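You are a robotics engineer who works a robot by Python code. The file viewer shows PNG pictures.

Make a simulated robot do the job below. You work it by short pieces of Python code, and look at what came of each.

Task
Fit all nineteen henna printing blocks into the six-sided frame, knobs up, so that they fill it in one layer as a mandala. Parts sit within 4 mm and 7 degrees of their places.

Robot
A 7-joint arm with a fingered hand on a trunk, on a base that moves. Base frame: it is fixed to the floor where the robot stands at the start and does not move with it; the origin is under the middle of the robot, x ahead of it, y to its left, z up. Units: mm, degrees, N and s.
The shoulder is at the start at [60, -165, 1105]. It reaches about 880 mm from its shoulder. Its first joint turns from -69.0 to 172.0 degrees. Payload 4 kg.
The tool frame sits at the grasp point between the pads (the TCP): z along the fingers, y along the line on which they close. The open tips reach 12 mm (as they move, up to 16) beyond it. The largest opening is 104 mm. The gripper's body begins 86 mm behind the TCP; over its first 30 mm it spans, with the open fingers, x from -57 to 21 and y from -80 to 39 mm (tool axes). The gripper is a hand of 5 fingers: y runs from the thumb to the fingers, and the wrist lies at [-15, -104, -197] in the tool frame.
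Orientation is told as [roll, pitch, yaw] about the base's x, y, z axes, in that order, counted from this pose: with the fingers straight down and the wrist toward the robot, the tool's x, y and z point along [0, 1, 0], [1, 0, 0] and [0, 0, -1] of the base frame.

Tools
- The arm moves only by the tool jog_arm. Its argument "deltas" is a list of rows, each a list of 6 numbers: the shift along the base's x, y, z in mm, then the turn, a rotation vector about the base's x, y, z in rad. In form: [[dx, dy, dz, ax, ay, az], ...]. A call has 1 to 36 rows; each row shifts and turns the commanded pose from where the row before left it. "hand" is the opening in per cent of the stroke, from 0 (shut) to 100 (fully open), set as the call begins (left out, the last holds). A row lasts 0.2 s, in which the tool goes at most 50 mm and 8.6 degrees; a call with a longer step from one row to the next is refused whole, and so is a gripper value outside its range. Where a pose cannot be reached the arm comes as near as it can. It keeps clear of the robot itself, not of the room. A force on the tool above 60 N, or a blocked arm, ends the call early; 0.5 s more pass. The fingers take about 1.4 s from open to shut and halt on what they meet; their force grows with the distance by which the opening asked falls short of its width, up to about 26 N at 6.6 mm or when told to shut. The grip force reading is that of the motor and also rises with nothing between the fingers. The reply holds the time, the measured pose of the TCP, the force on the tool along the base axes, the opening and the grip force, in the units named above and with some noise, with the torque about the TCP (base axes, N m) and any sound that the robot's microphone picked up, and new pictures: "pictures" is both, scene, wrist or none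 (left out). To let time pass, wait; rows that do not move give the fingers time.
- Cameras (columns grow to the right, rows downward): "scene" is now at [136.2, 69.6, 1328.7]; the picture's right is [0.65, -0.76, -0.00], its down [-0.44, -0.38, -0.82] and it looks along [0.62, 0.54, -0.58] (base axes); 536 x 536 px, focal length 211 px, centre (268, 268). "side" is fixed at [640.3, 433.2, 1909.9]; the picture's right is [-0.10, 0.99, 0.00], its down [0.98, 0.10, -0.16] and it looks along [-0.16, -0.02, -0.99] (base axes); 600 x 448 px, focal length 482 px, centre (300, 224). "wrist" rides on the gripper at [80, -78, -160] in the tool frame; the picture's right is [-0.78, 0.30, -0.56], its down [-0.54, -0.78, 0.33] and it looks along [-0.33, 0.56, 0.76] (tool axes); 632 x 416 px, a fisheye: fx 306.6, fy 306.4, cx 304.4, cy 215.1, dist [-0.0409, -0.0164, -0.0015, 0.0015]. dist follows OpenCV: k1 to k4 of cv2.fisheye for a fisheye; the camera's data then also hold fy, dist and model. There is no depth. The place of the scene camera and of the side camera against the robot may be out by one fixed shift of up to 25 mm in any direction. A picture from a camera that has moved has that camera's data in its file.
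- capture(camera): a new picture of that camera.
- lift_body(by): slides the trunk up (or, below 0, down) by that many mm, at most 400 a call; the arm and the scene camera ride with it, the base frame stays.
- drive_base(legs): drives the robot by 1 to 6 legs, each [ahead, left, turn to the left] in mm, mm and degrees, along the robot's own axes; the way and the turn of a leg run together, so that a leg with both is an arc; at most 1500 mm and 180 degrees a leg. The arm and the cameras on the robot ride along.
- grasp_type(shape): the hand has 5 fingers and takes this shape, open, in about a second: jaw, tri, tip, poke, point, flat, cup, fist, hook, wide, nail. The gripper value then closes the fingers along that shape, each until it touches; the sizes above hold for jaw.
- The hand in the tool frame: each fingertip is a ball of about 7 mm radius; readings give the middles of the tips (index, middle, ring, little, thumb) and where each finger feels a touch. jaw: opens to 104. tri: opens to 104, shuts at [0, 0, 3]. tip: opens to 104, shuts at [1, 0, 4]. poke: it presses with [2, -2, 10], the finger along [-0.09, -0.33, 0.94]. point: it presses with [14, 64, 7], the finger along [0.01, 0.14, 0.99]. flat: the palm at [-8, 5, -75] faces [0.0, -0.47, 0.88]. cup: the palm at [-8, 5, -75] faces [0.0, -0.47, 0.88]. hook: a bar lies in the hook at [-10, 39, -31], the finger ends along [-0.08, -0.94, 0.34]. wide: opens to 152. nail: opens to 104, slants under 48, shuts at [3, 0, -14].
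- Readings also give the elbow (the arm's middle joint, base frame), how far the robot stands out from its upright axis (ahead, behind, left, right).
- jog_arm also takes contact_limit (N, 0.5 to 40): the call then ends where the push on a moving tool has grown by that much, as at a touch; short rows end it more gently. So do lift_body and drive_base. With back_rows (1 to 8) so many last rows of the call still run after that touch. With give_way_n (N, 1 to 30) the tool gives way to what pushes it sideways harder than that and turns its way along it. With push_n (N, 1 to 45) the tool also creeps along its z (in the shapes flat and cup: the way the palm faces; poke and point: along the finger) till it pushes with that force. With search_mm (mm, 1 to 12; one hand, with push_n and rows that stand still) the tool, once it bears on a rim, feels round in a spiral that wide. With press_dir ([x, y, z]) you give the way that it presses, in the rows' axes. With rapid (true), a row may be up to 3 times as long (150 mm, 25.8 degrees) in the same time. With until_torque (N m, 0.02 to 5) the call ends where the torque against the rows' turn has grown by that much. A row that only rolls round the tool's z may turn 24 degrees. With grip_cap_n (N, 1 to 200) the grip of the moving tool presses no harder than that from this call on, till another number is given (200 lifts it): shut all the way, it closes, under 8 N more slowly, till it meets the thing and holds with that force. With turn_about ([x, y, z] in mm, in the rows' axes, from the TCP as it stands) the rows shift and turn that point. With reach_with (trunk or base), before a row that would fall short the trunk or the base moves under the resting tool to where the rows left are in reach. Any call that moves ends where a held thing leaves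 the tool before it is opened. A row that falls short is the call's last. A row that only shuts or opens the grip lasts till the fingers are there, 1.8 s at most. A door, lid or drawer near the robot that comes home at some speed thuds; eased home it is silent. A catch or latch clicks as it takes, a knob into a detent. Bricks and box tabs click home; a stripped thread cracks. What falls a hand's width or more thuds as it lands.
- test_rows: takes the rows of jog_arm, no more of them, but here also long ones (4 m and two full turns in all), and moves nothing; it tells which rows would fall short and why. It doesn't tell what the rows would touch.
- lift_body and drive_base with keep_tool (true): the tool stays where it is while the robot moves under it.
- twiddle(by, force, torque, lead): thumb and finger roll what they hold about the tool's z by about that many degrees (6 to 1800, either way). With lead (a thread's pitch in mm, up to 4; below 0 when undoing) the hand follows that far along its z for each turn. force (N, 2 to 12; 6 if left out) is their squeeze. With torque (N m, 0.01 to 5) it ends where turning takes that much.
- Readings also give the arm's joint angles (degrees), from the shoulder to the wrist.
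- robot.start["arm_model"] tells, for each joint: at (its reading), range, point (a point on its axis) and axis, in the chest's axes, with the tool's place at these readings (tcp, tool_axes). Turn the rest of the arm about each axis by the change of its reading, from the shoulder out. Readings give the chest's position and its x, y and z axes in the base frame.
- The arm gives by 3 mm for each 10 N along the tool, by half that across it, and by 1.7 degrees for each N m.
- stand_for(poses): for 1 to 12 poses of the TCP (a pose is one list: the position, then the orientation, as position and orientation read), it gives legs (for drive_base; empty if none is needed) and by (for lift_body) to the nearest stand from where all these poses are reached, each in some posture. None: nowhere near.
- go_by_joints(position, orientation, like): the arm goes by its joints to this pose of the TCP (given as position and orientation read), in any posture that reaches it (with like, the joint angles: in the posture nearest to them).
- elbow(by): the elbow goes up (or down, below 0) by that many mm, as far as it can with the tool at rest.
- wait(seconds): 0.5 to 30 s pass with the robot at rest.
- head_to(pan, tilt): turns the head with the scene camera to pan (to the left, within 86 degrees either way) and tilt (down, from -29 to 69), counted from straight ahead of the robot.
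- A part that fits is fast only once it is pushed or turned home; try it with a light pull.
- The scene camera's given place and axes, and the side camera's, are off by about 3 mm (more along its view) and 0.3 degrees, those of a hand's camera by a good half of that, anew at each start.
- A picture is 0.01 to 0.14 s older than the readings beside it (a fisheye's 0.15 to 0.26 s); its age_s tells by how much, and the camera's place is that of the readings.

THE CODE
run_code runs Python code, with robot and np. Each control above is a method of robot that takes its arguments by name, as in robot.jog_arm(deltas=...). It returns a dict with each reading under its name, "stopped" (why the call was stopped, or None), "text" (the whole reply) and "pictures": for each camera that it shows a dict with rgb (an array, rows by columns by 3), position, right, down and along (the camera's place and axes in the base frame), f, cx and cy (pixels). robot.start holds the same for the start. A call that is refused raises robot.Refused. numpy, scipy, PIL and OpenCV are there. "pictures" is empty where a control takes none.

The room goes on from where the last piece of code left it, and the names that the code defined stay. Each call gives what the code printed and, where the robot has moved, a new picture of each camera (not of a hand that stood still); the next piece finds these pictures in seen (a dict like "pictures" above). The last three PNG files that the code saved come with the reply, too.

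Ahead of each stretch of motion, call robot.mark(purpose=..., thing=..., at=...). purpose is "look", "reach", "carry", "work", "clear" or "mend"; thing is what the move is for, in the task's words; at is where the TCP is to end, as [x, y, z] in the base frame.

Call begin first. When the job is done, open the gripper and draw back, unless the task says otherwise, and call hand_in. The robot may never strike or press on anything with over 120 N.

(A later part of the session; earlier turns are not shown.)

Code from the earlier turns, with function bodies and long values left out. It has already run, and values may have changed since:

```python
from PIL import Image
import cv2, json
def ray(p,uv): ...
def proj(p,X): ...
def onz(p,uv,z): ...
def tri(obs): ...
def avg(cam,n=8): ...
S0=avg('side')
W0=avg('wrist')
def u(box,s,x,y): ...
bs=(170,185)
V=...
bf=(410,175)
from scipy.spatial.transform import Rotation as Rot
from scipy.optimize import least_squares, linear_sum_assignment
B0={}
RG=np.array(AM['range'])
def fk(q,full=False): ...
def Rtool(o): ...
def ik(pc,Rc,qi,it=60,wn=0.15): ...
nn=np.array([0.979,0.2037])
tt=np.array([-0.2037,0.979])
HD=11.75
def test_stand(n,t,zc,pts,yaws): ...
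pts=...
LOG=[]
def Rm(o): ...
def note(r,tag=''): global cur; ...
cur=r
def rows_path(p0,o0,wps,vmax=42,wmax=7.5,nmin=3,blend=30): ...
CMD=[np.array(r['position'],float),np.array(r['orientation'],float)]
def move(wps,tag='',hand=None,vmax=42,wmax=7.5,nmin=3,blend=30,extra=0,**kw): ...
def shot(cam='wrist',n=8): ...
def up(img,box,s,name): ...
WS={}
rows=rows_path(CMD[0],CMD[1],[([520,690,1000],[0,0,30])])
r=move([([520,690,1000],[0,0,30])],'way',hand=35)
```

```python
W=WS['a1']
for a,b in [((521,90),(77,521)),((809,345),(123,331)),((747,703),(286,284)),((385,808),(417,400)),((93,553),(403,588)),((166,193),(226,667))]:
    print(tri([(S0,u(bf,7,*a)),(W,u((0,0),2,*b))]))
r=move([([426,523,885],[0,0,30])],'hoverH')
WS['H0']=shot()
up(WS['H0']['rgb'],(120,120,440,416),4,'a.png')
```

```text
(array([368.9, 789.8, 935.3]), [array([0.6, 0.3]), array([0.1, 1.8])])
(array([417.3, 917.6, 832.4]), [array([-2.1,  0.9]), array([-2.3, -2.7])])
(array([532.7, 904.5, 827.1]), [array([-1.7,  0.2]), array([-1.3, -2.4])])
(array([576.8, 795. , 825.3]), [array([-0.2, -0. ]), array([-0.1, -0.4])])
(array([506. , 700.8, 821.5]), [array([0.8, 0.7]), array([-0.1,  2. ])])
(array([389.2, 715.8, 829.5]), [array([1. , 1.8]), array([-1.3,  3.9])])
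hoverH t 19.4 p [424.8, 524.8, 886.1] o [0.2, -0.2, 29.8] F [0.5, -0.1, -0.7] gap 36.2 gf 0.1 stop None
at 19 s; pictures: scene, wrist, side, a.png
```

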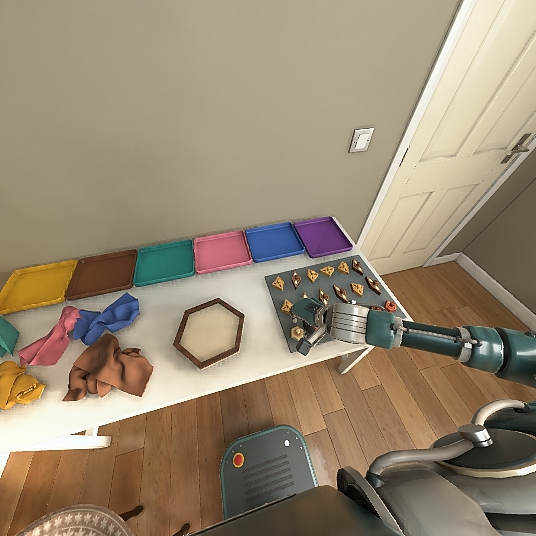

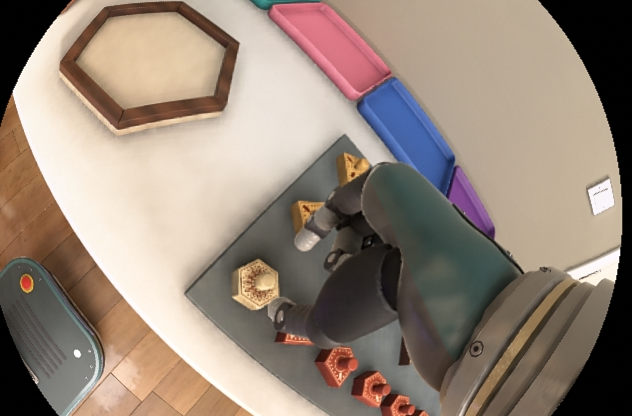

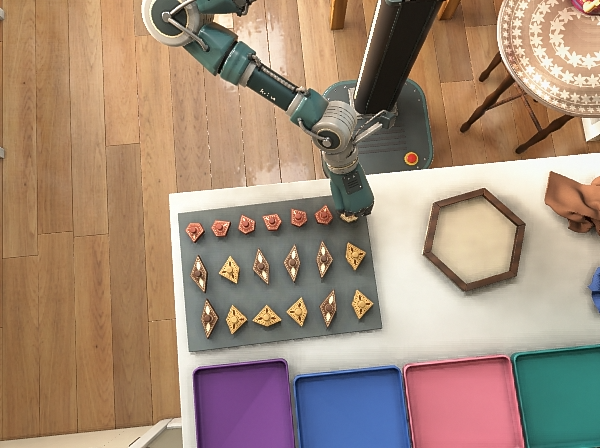

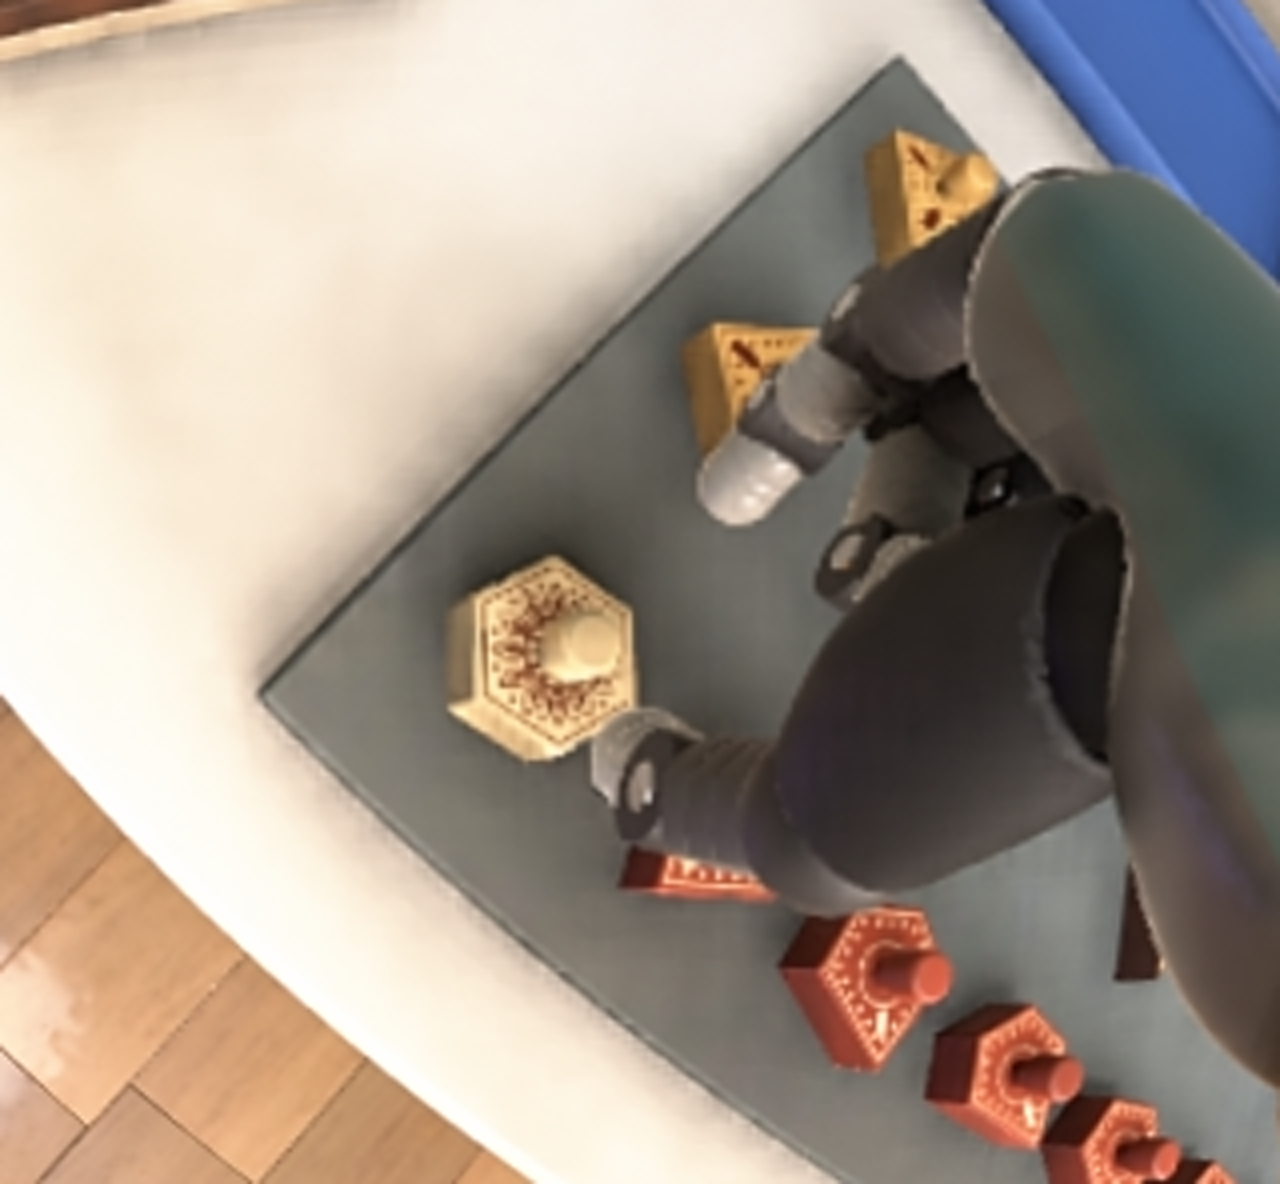

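```python
WS['H0']=shot(n=24)
C1=shot('scene',4)
up(WS['H0']['rgb'],(50,0,250,145),6,'a.png')
up(WS['a1']['rgb'],(30,135,220,340),5,'b.png')
up(WS['H0']['rgb'],(225,250,295,320),14,'c.png')
```

```text
at 19 s; pictures: a.png, b.png, c.png
```

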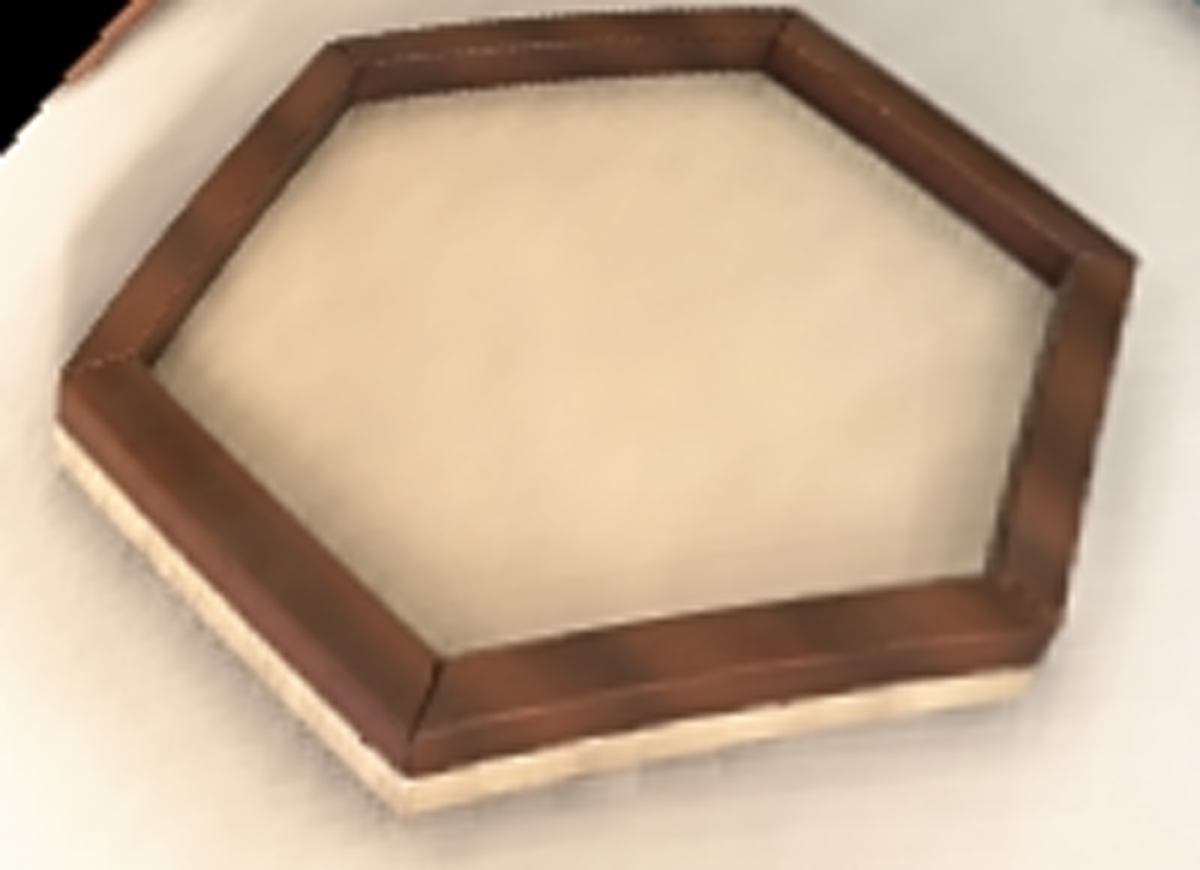

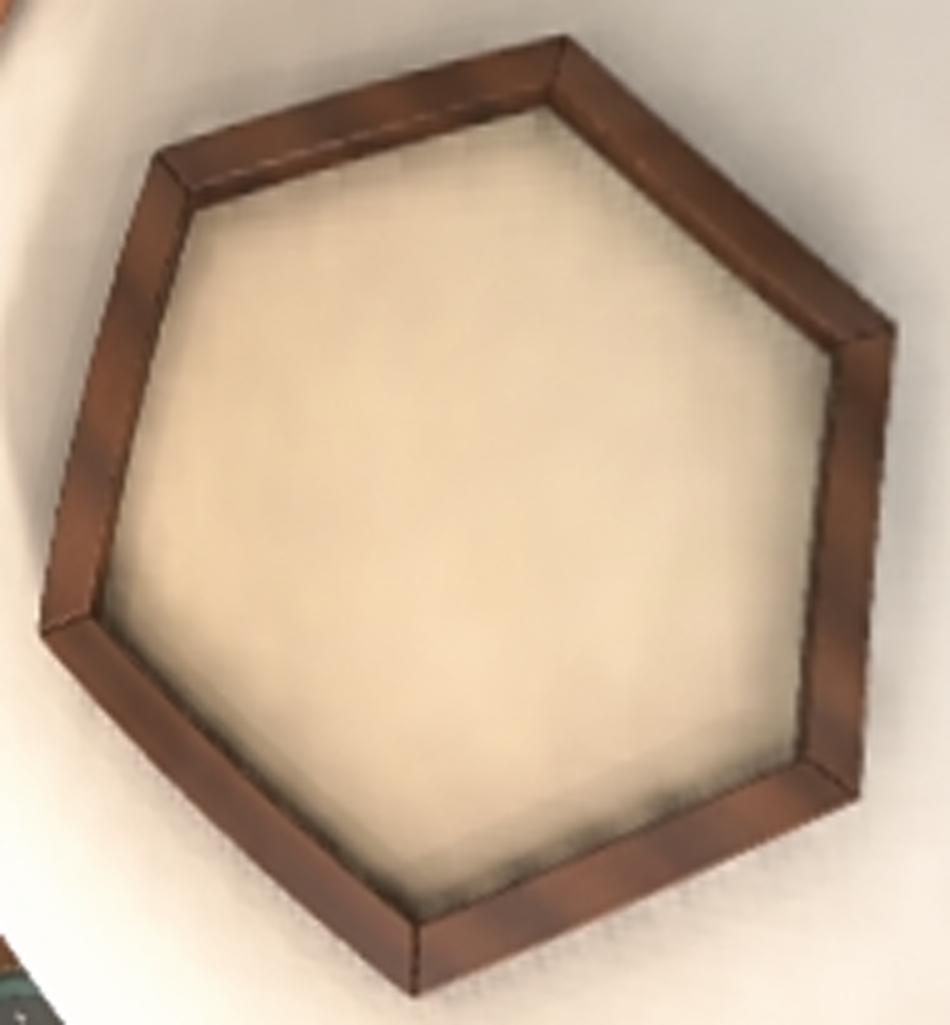

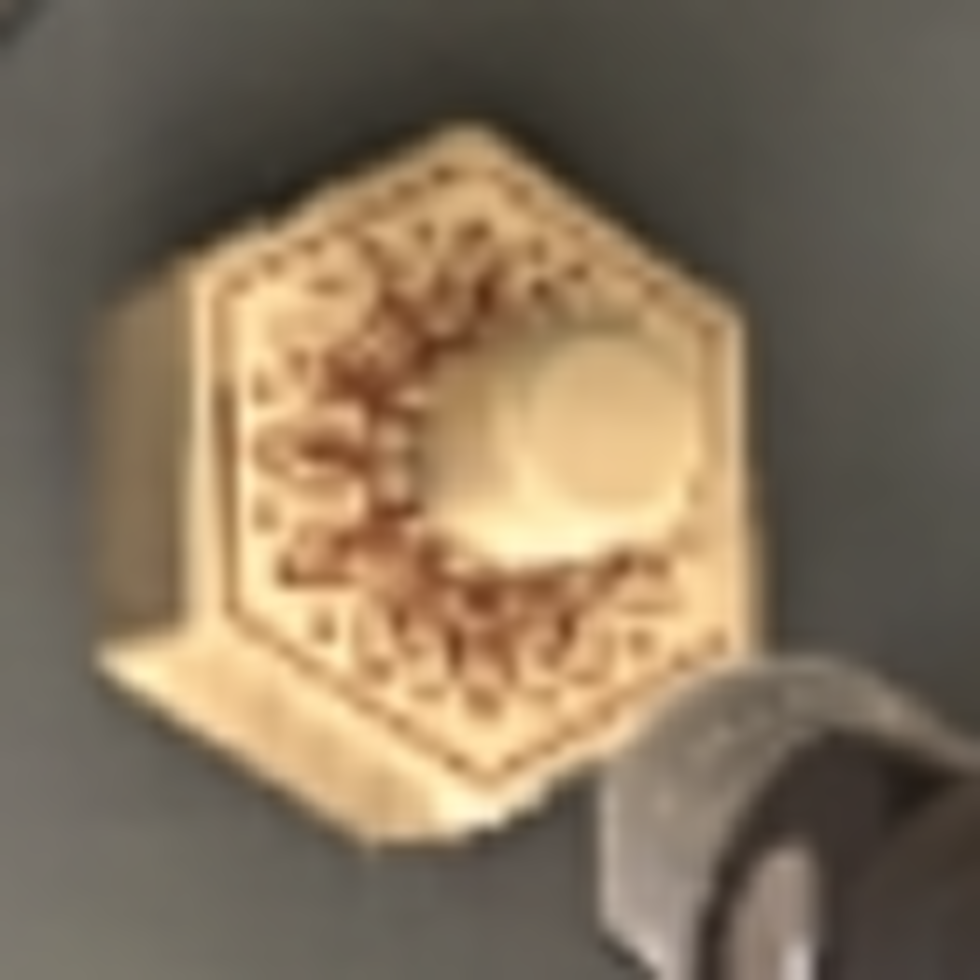

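```python
from scipy.ndimage import map_coordinates, gaussian_filter1d, gaussian_filter
def pol(r,a): return np.array([r*np.cos(np.radians(a)),r*np.sin(np.radians(a))])
def inset(P,d):
    e=np.roll(P,-1,0)-P; e/=np.linalg.norm(e,axis=1)[:,None]; n=np.stack([e[:,1],-e[:,0]],1)
    h=(n*P).sum(1)-d
    return np.array([np.linalg.solve(np.array([n[i-1],n[i]]),[h[i-1],h[i]]) for i in range(len(P))])
def centroid(P):
    Q=np.roll(P,-1,0); c=P[:,0]*Q[:,1]-P[:,1]*Q[:,0]
    return ((P+Q)*c[:,None]).sum(0)/(3*c.sum())
C30=np.cos(np.pi/6)
def shapes(g):
    R,r0,r1,r2,d=g['R'],g['r0'],g['r1'],g['r2'],g['d']
    N={'H':[pol(r0,30+60*k) for k in range(6)],
       'P':[pol(r0,-30),pol(r1,-30),pol(r2,0),pol(r1,30),pol(r0,30)],
       'K':[pol(r1,0),pol(r2,-30),pol(R*C30,0),pol(r2,30)],
       'R':[pol(r2,0),pol(R*C30,-30),pol(R,0),pol(R*C30,30)]}
    out={};rad={}
    for k,P in N.items():
        P=inset(np.array(P),d); c=centroid(P); out[k]=P-c; rad[k]=c[0]
    return out,rad
def rz(a):
    a=np.radians(a);return np.array([[np.cos(a),-np.sin(a),0],[np.sin(a),np.cos(a),0],[0,0,1.]])
def poly_mask(pts,shape=(416,632)):
    m=np.zeros(shape,np.uint8);cv2.fillPoly(m,[np.round(np.array(pts)).astype(np.int32)],1);return m
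def hand_mask(p):
    m=poly_mask([(632,416),(632,270),(600,262),(520,262),(455,198),(400,158),(372,160),(333,184),(322,204),(330,240),(322,262),(322,278),(310,305),(308,335),(325,351),(362,344),(394,322),(405,365),(438,394),(436,416)])
    t=np.array(p['tips']); pc=dict(p); 
    Rt=Rtool(p['ori'])
    ti,tb=proj(p,p['tcp']+t[[0,4]]@Rt.T)
    for a,b,w in [(ti,(338,203),30),(tb,(tb[0]+8,tb[1]+8),30),((tb[0]+12,tb[1]+6),(322,322),36)]:
        cv2.line(m,tuple(int(round(x)) for x in a),tuple(int(round(x)) for x in b),1,w)
    dark=(p['rgb'].max(2)<6).astype(np.uint8); dark=cv2.dilate(cv2.morphologyEx(dark,cv2.MORPH_OPEN,np.ones((7,7),np.uint8)),np.ones((9,9),np.uint8))
    m=m|dark; m[:3]=1;m[-3:]=1;m[:,:3]=1;m[:,-3:]=1
    return m>0
def camfix(p,dw=(0,0,0,0,0,0),dc=(0,0,0,0,0,0)):
    """dc: offset in the camera's own axes (mm, deg); dw: offset in base axes"""
    R=np.stack([p['right'],p['down'],p['along']],1); U,_,Vt=np.linalg.svd(R);R=U@Vt
    pos=p['position']+R@np.array(dc[:3])+np.array(dw[:3])
    R=Rot.from_rotvec(np.radians(dw[3:])).as_matrix()@R@Rot.from_rotvec(np.radians(dc[3:])).as_matrix()
    q=dict(p);q['position']=pos;q['right'],q['down'],q['along']=R.T
    return q
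def hit_prism(cam,X,P,z0,z1,Rb,tb,eps=0.3):
    """does the segment cam->X pass through the convex prism (local polygon P, pose Rb,tb)?"""
    c=(cam-tb)@Rb; x=(X-tb)@Rb; d=x-c
    e=np.roll(P,-1,0)-P; e=e/np.linalg.norm(e,axis=1)[:,None]; n=np.stack([e[:,1],-e[:,0],0*e[:,0]],1); h=(n[:,:2]*P).sum(1)
    n=np.vstack([n,[0,0,1],[0,0,-1]]);h=np.r_[h,z1,-z0]-eps
    den=d@n.T; num=h-c@n.T
    t=num/np.where(np.abs(den)<1e-9,1e-9,den)
    tin=np.where(den<0,t,-1).max(1); tout=np.where(den>0,t,9).min(1)
    return (tin<tout)&(tin<1)&(tout>0)
def circ(r,n=16): return np.array([pol(r,360*k/n) for k in range(n)])
def measure(img,uv,nrm,rng,sign=None):
    s=np.arange(-rng-1.5,rng+1.51,0.25); tg=np.stack([-nrm[:,1],nrm[:,0]],1)
    prof=0
    for o in (-1,0,1):
        xy=uv[:,None,:]+nrm[:,None,:]*s[None,:,None]+o*tg[:,None,:]
        prof=prof+np.stack([map_coordinates(img[:,:,c],[xy[...,1],xy[...,0]],order=1,mode='nearest') for c in range(3)],-1)/3
    g=gaussian_filter1d(prof,2.0,axis=1,order=1)*4
    G=np.linalg.norm(g,axis=2) if sign is None else np.maximum(0,sign*g.sum(2)/1.73)
    Gw=G*np.exp(-0.5*(s/(1.2*rng))**2); Gw[:,np.abs(s)>rng]=0
    pk=np.zeros_like(G,bool);pk[:,1:-1]=(G[:,1:-1]>=G[:,:-2])&(G[:,1:-1]>G[:,2:])
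    i=np.clip((Gw*pk).argmax(1),1,len(s)-2);k=np.arange(len(uv))
    a,b,c=G[k,i-1],G[k,i],G[k,i+1]
    off=s[i]+0.25*0.5*(a-c)/np.minimum(a-2*b+c,-1e-6)
    return off,b*((Gw*pk).max(1)>0)
def frame_pts(g,idx):
    # idx rows: side k, outer?, top?, s
    k,o,tp,s=idx.T
    A=np.where(o>0,g['Ao'],g['Ai'])/C30
    a0=np.radians(g['fa']+60*k);a1=a0+np.pi/3
    return np.stack([g['fx']+A*((1-s)*np.cos(a0)+s*np.cos(a1)),g['fy']+A*((1-s)*np.sin(a0)+s*np.sin(a1)),g['zf']+tp*g['hw']],1)
def frame_idx(g,cam,n=10):
    out=[]
    for k in range(6):
        nv=pol(1,g['fa']+60*k+30); dd=(cam[:2]-[g['fx'],g['fy']])@nv
        for s in np.linspace(0.08,0.92,n):
            out.append([k,1,0 if dd>g['Ao'] else 1,s]); out.append([k,0,0 if dd<g['Ai'] else 1,s])
    return np.array(out)
def block_local(P,hb,idx):
    k=idx[:,0].astype(int);tp=idx[:,1];s=idx[:,2][:,None]
    return np.c_[P[k]*(1-s)+P[(k+1)%len(P)]*s,(tp-1)*hb]
def block_idx(P,cl,step=2.5,crease=False):
    out=[]
    for k in range(len(P)):
        e=P[(k+1)%len(P)]-P[k];L=np.linalg.norm(e);n=np.array([e[1],-e[0]])/L
        front=(cl[:2]-P[k])@n>0
        for s in np.arange(2.5,L-2.4,step)/L:
            out.append([k,0 if front else 1,s])
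            if front and crease: out.append([k,1,s])
    return np.array(out)
def draw(p,sets,box,s,name):
    x0,y0,x1,y1=box
    c=cv2.resize(np.clip(p['rgb'][y0:y1,x0:x1],0,255).astype(np.uint8),None,fx=s,fy=s,interpolation=cv2.INTER_CUBIC)
    for uv,col in sets:
        for q in uv:
            cv2.circle(c,(int(round(((q[0]-x0+.5)*s-.5)*8)),int(round(((q[1]-y0+.5)*s-.5)*8))),9,col,-1,cv2.LINE_AA,3)
    if name: Image.fromarray(c).save(name)
    return c
# rough manual bundle first
W=WS['a1'];Hh=WS['H0']
ob=[((166,193),(414,995),(410,737)),((93,553),(860,797),(1064,615)),((385,808),(896,325),(1139,261)),((747,703),(568,35),(796,8)),((809,345),(156,152),(329,42)),((521,90),(40,632),(63,370))]
for a,b,c in ob: print(tri([(W,u((30,135),5,*b)),(Hh,u((50,0),6,*c))]))
print(tri([(W,u((0,0),2,637,553)),(Hh,u((120,120),4,901,56))]))
print(tri([(W,u((0,0),2,586,766)),(S0,u(bs,5,927,348))]))
print(onz(Hh,[u((120,120),4,260,692),u((120,120),4,901,56)],808), onz(S0,[u(bs,5,963,35),u(bs,5,1058,715)],808))
m=hand_mask(Hh); im=Hh['rgb'].copy(); im[m]=im[m]*0.5+[0,0,100]; up(im,(0,0,632,416),2,'a.png')
```

```text
(array([391.3, 717.9, 798.6]), [array([ 0.5, -0. ]), array([-0.6, -0.1])])
(array([513.5, 700.7, 803.2]), [array([0.7, 0.1]), array([-0.8, -0.1])])
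(array([591.7, 799.9, 798.1]), [array([0.5, 0.1]), array([-0.6, -0.1])])
(array([543.8, 914.9, 800.2]), [array([0.3, 0. ]), array([-0.3, -0. ])])
(array([420. , 932. , 800.2]), [array([0.2, 0. ]), array([-0.2,  0. ])])
(array([344.6, 832.5, 801.9]), [array([ 0.4, -0. ]), array([-0.4, -0. ])])
(array([691., 621., 782.]), [array([1. , 0.2]), array([-1.1, -0.2])])
(array([526.9, 547.7, 833.4]), [array([-0.7,  3.4]), array([1.1, 1.8])])
[[373.8 548.7 808. ]
 [656.  613.5 808. ]] [[372.3 551.8 808. ]
 [678.6 619.9 808. ]]
at 19 s; pictures: a.png
```

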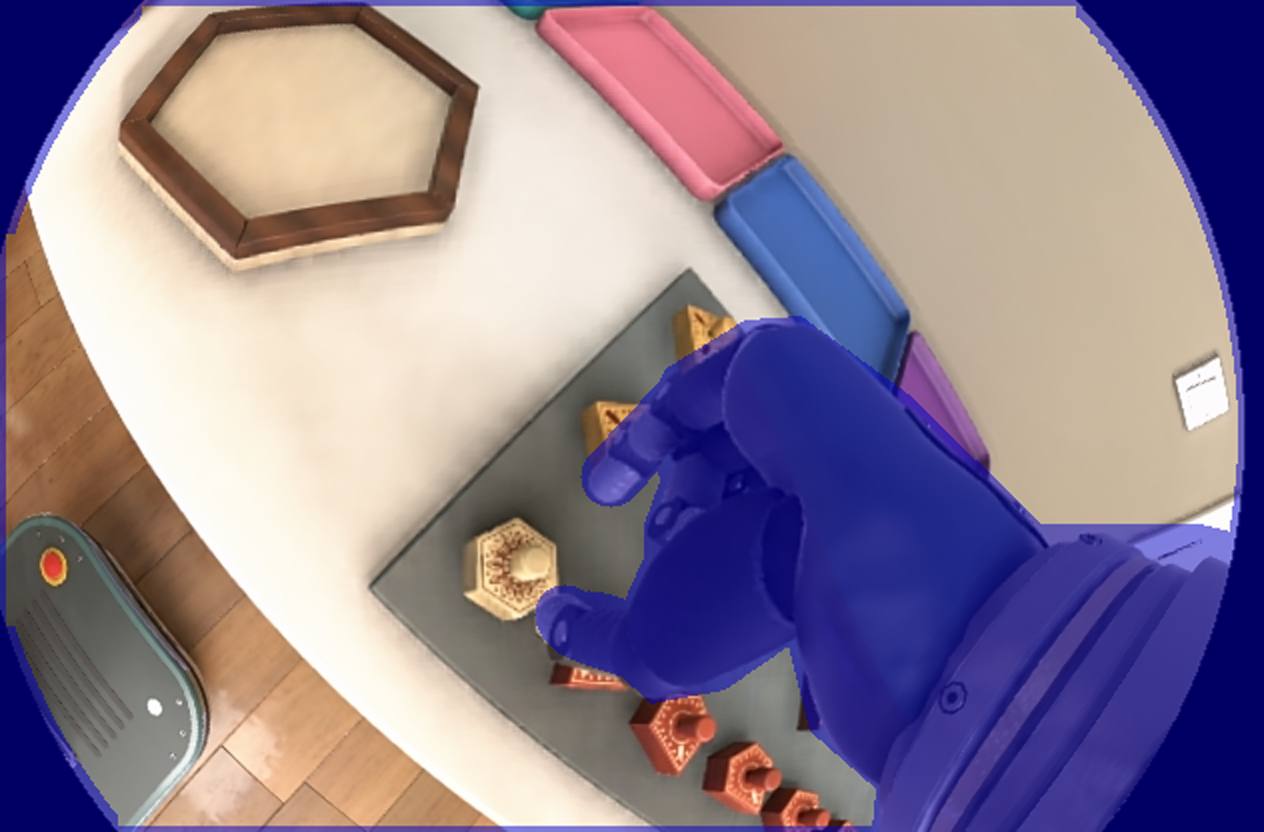

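```python
G=dict(R=104.5,r0=23.,r1=45.,r2=66.,d=0.6,hb=16.,zm=785.,fx=467.5,fy=816.5,fa=52.3,Ai=91.5,Ao=106.,zf=790.,hw=10.)
for k in B0:
    G[k+'x'],G[k+'y'],G[k+'a']=B0[k]+[11,1,0]
G['Ha']=20.7
for i in range(6): G['he%d'%i]=0.
views={'S':S0,'W0':W0,'a0':WS['a0'],'a1':WS['a1'],'H0':WS['H0']}
S0['rgb']=S0['rgb'].astype(np.float32);W0['rgb']=W0['rgb'].astype(np.float32)
W0['tcp']=np.array(robot.start['position']);W0['ori']=np.array(robot.start['orientation']);W0['tips']=robot.start['fingertips']
for v in views:
    for i in range(6): G[v+'_%d'%i]=0.
G['S_0'],G['S_1'],G['S_2']=11,1,-22
def vcam(g,v):
    p=views[v]
    return camfix(p,[g[v+'_%d'%i] for i in range(6)],[g['he%d'%i] for i in range(6)] if p.get('model') else (0,)*6)
# centroid start values
sh,rad=shapes(G)
for k,v in V.items():
    X=onz(vcam(G,'S'),[u(bs,5,*q) for q in v],801)[:,:2]; G[k+'x'],G[k+'y']=centroid(X)
masks={v:(hand_mask(p) if p.get('model') else np.zeros(p['rgb'].shape[:2],bool)) for v,p in views.items()}
def bpose(g,k): return rz(g[k+'a']),np.array([g[k+'x'],g[k+'y'],g['zm']+g['hb']])
def obj_pts(g,sh,o,idx):
    if o=='F': return frame_pts(g,idx)
    Rb,tb=bpose(g,o); return block_local(sh[o[0]],g['hb'],idx)@Rb.T+tb
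KN=circ(8.5)
def collect(g,rng,objs):
    sh,rad=shapes(g); M=[]
    for v in views:
        p=vcam(g,v); H,Wd=masks[v].shape
        for o in objs[v]:
            if o=='F': idx=frame_idx(g,p['position'])
            else:
                Rb,tb=bpose(g,o); idx=block_idx(sh[o[0]],(p['position']-tb)@Rb,3 if v!='S' else 4)
            X=obj_pts(g,sh,o,idx); i2=idx.copy().astype(float);i2[:,-1]+=0.01
            uv=proj(p,X); t=proj(p,obj_pts(g,sh,o,i2))-uv; t/=np.linalg.norm(t,axis=1)[:,None]; n=np.stack([t[:,1],-t[:,0]],1)
            ok=(uv[:,0]>4)&(uv[:,0]<Wd-5)&(uv[:,1]>4)&(uv[:,1]<H-5)
            ok[ok]&=~masks[v][uv[ok,1].round().astype(int),uv[ok,0].round().astype(int)]
            if o!='F':
                for o2 in B0:
                    Rb,tb=bpose(g,o2)
                    if np.linalg.norm(tb[:2]-X[0,:2])>130: continue
                    ok&=~hit_prism(p['position'],X,KN,0,20,Rb,tb,0)
                    if o2!=o: ok&=~hit_prism(p['position'],X,sh[o2[0]],-g['hb'],0,Rb,tb,-2)
            if ok.sum()<3: continue
            off,st=measure(p['rgb'],uv[ok],n[ok],rng)
            gd=st>6
            if gd.sum()>=3: M.append((v,o,idx[ok][gd],(uv[ok]+n[ok]*off[:,None])[gd],n[ok][gd]))
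    return M
def solve(g,M,free,prior,wv={},loss=0.35):
    x0=np.array([g[k] for k in free],float)
    def res(x):
        h=dict(g);h.update(zip(free,x)); sh,rad=shapes(h); cams={v:vcam(h,v) for v in views}; out=[]
        for v,o,idx,uv,n in M:
            e=((proj(cams[v],obj_pts(h,sh,o,idx))-uv)*n).sum(1)
            out.append(wv.get(v,1)*np.sign(e)*np.sqrt(np.log1p((e/loss)**2))*0.5)
        out.append([(h[k]-m)/s for k,(m,s) in prior.items()])
        return np.concatenate(out)
    s=least_squares(res,x0,max_nfev=6,diff_step=None,x_scale='jac')
    h=dict(g);h.update(zip(free,s.x));return h,s
objs={'S':['F']+list(B0),'W0':['P1','P2','P3','R1','K1','R2','R5','K3','K4','K5'],'a0':['F'],'a1':['F','K2'],'H0':['F','H','P5','P4','P3','K2','K6']}
def show(g,v,box,s,name,M=None):
    sh,rad=shapes(g);p=vcam(g,v);sets=[]
    for vv,o,idx,uv,n in M:
        if vv==v: sets+= [(proj(p,obj_pts(g,sh,o,idx)),(0,255,0)),(uv,(255,0,255))]
    return draw(p,sets,box,s,name)
M=collect(G,3,objs)
show(G,'H0',(220,130,430,416),4,'a.png',M);show(G,'S',(170,175,540,360),4,'b.png',M);show(G,'W0',(0,110,140,350),5,'c.png',M)
```

```text
at 19 s; pictures: a.png, b.png, c.png
```

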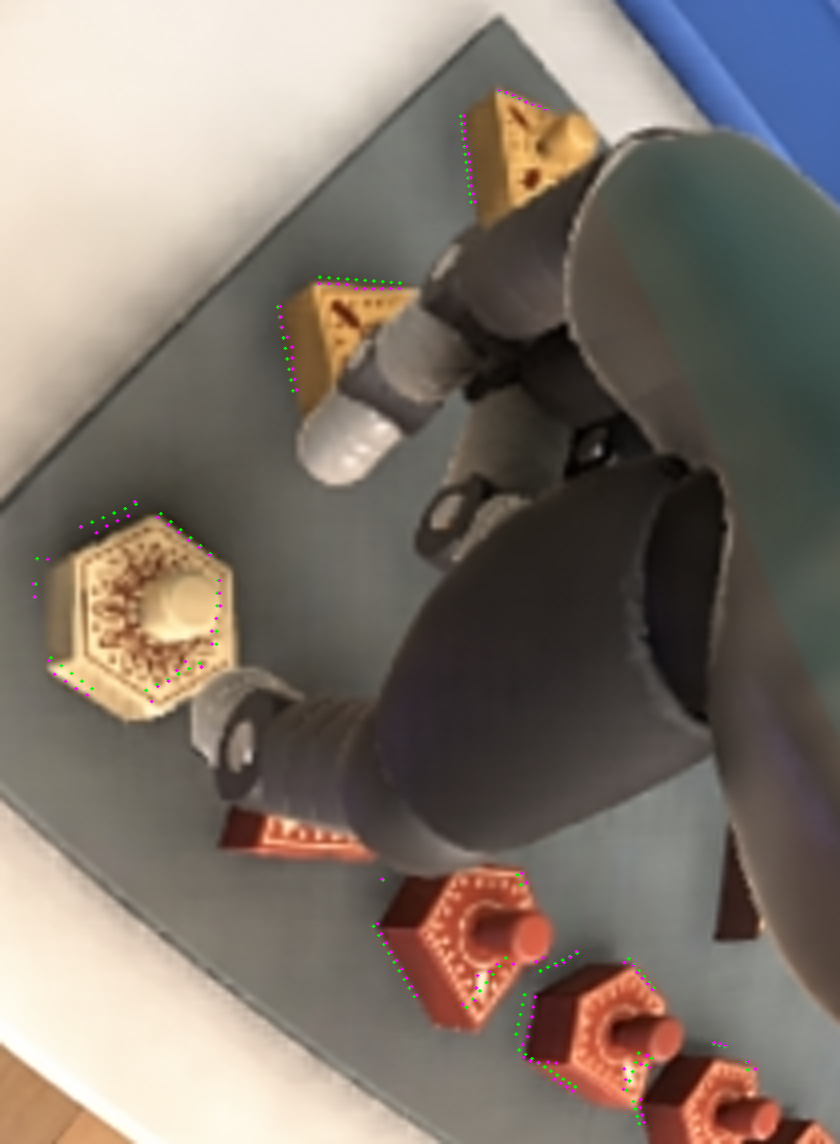

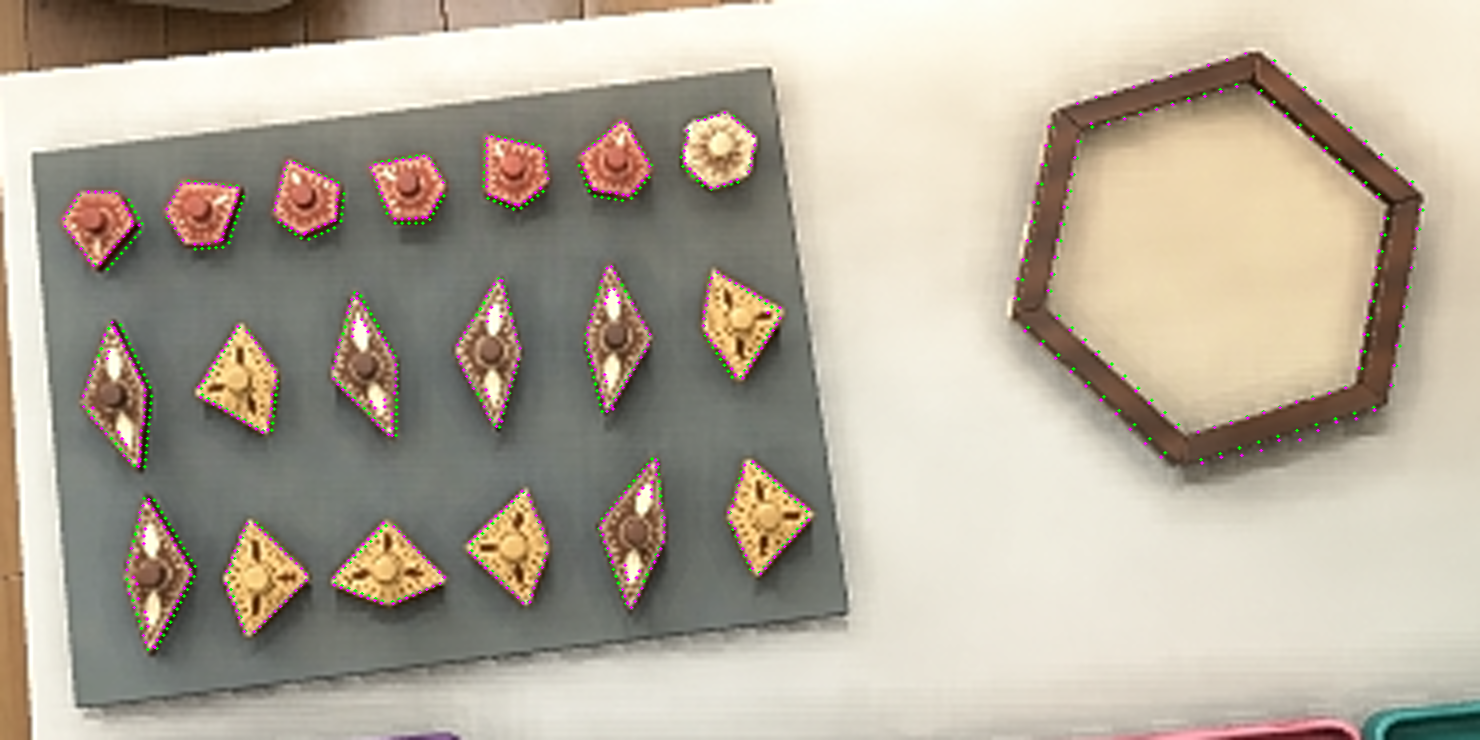

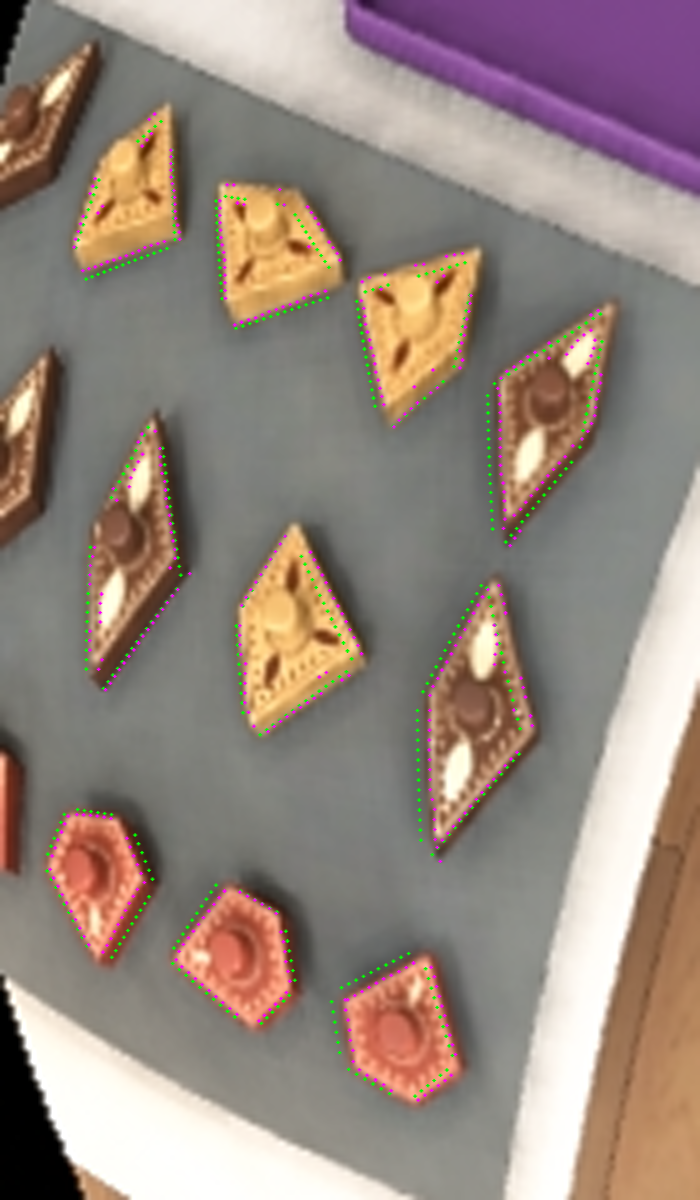

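```python
def chroma(img):
    c=(img[:,:,0]-img[:,:,2])/(img.sum(2)+20)
    c=np.clip(c/0.16,0,1)*100
    return np.repeat(c[:,:,None],3,2)
def collect(g,rng,objs,coarse=False):
    sh,rad=shapes(g); M=[]
    for v in objs:
        p=vcam(g,v); H,Wd=masks[v].shape
        ch=chroma(p['rgb']) if coarse else None
        for o in objs[v]:
            if o=='F': idx=frame_idx(g,p['position'])
            else:
                Rb,tb=bpose(g,o); idx=block_idx(sh[o[0]],(p['position']-tb)@Rb,3 if v!='S' else 4)
            X=obj_pts(g,sh,o,idx); i2=idx.copy().astype(float);i2[:,-1]+=0.01
            uv=proj(p,X); t=proj(p,obj_pts(g,sh,o,i2))-uv; t/=np.linalg.norm(t,axis=1)[:,None]; n=np.stack([-t[:,1],t[:,0]],1)
            ok=(uv[:,0]>4)&(uv[:,0]<Wd-5)&(uv[:,1]>4)&(uv[:,1]<H-5)
            ok[ok]&=~masks[v][uv[ok,1].round().astype(int),uv[ok,0].round().astype(int)]
            if o!='F':
                for o2 in B0:
                    Rb,tb=bpose(g,o2)
                    if np.linalg.norm(tb[:2]-X[0,:2])>130: continue
                    ok&=~hit_prism(p['position'],X,KN,0,20,Rb,tb,0)
                    if o2!=o: ok&=~hit_prism(p['position'],X,sh[o2[0]],-g['hb'],0,Rb,tb,-2)
            if ok.sum()<3: continue
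            if coarse and o!='F': off,st=measure(ch,uv[ok],n[ok],rng,-1)
            else: off,st=measure(p['rgb'],uv[ok],n[ok],rng)
            gd=st>6
            if gd.sum()>=3: M.append((v,o,idx[ok][gd],(uv[ok]+n[ok]*off[:,None])[gd],n[ok][gd]))
    return M
import time
def mkprior():
    pr={}
    for v in views:
        for i in range(6):
            pr[v+'_%d'%i]=(0,(25 if i<3 else 0.3) if v=='S' else (0.5 if i<3 else 0.1))
    for i in range(6): pr['he%d'%i]=(0,1.5 if i<3 else 0.2)
    return pr
pr=mkprior()
t0=time.time()
free=[k for k in G if k not in('R','r0','r1','r2','d')]
for rng in (5,3):
    M=collect(G,rng,objs,True);G,s=solve(G,M,free,pr,{'S':0.6},loss=1.0);print(s.cost,time.time()-t0)
free=list(G); pr['d']=(0.6,0.5)
for rng in (1.5,1.0):
    M=collect(G,rng,objs);G,s=solve(G,M,free,pr,{'S':0.5});print(s.cost,time.time()-t0)
print({k:round(float(v),2) for k,v in G.items()})
show(G,'H0',(220,130,430,416),4,'a.png',M);show(G,'H0',(50,0,250,145),6,'b.png',M);show(G,'W0',(0,110,140,350),5,'c.png',M)
```

```text
58.55760524683737 9.304887771606445
47.05780703378033 19.103760957717896
65.73023792274064 29.36581587791443
52.14920265150851 39.046451568603516
{'R': 102.68, 'r0': 23.42, 'r1': 42.3, 'r2': 64.24, 'd': 0.65, 'hb': 21.19, 'zm': 787.29, 'fx': 467.33, 'fy': 814.18, 'fa': 52.45, 'Ai': 92.71, 'Ao': 108.18, 'zf': 789.45, 'hw': 10.93, 'P1x': 517.09, 'P1y': 171.83, 'P1a': 4.69, 'P2x': 504.5, 'P2y': 228.92, 'P2a': 128.25, 'P3x': 491.4, 'P3y': 287.32, 'P3a': -149.15, 'P4x': 477.06, 'P4y': 345.6, 'P4a': -112.37, 'P5x': 460.93, 'P5y': 404.45, 'P5a': -134.26, 'P6x': 449.51, 'P6y': 463.36, 'P6a': 173.73, 'Hx': 436.31, 'Hy': 523.01, 'Ha': 25.33, 'R1x': 614.53, 'R1y': 195.31, 'R1a': -71.67, 'R2x': 583.7, 'R2y': 333.57, 'R2a': -69.2, 'R3x': 567.01, 'R3y': 403.0, 'R3a':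 -85.34, 'R4x': 551.25, 'R4y': 472.77, 'R4a': 95.92, 'R5x': 709.38, 'R5y': 230.48, 'R5a': 100.05, 'R6x': 658.86, 'R6y': 495.07, 'R6a': -94.04, 'K1x': 599.43, 'K1y': 264.64, 'K1a': -69.79, 'K2x': 535.45, 'K2y': 542.11, 'K2a': 110.17, 'K3x': 704.97, 'K3y': 290.04, 'K3a': 97.46, 'K4x': 693.76, 'K4y': 359.63, 'K4a': -171.38, 'K5x': 674.89, 'K5y': 428.08, 'K5a': -84.04, 'K6x': 639.56, 'K6y': 564.11, 'K6a': 99.72, 'he0': 0.38, 'he1': 0.08, 'he2': 0.2, 'he3': -0.02, 'he4': 0.16, 'he5': -0.25, 'S_0': 11.88, 'S_1': -3.48, 'S_2': -9.75, 'S_3': 0.02, 'S_4': -0.03, 'S_5': 0.15, 'W0_0': -0.07, 'W0_1': -0.05, 'W0_2': 0.05, 'W0_3': -0.02, 'W0_4': 0.01, 'W0_5': -0.01, 'a0_0': -0.01, 'a0_1': -0.03, 'a0_2': 0.15, 'a0_3': -0.02, 'a0_4': 0.01, 'a0_5': 0.0, 'a1_0': 0.05, 'a1_1': -0.15, 'a1_2': -0.41, 'a1_3': -0.07, 'a1_4': 0.01, 'a1_5': 0.0, 'H0_0': 0.03, 'H0_1': 0.23, 'H0_2': 0.22, 'H0_3': 0.05, 'H0_4': -0.04, 'H0_5': 0.04}
at 19 s; pictures: a.png, b.png, c.png
```

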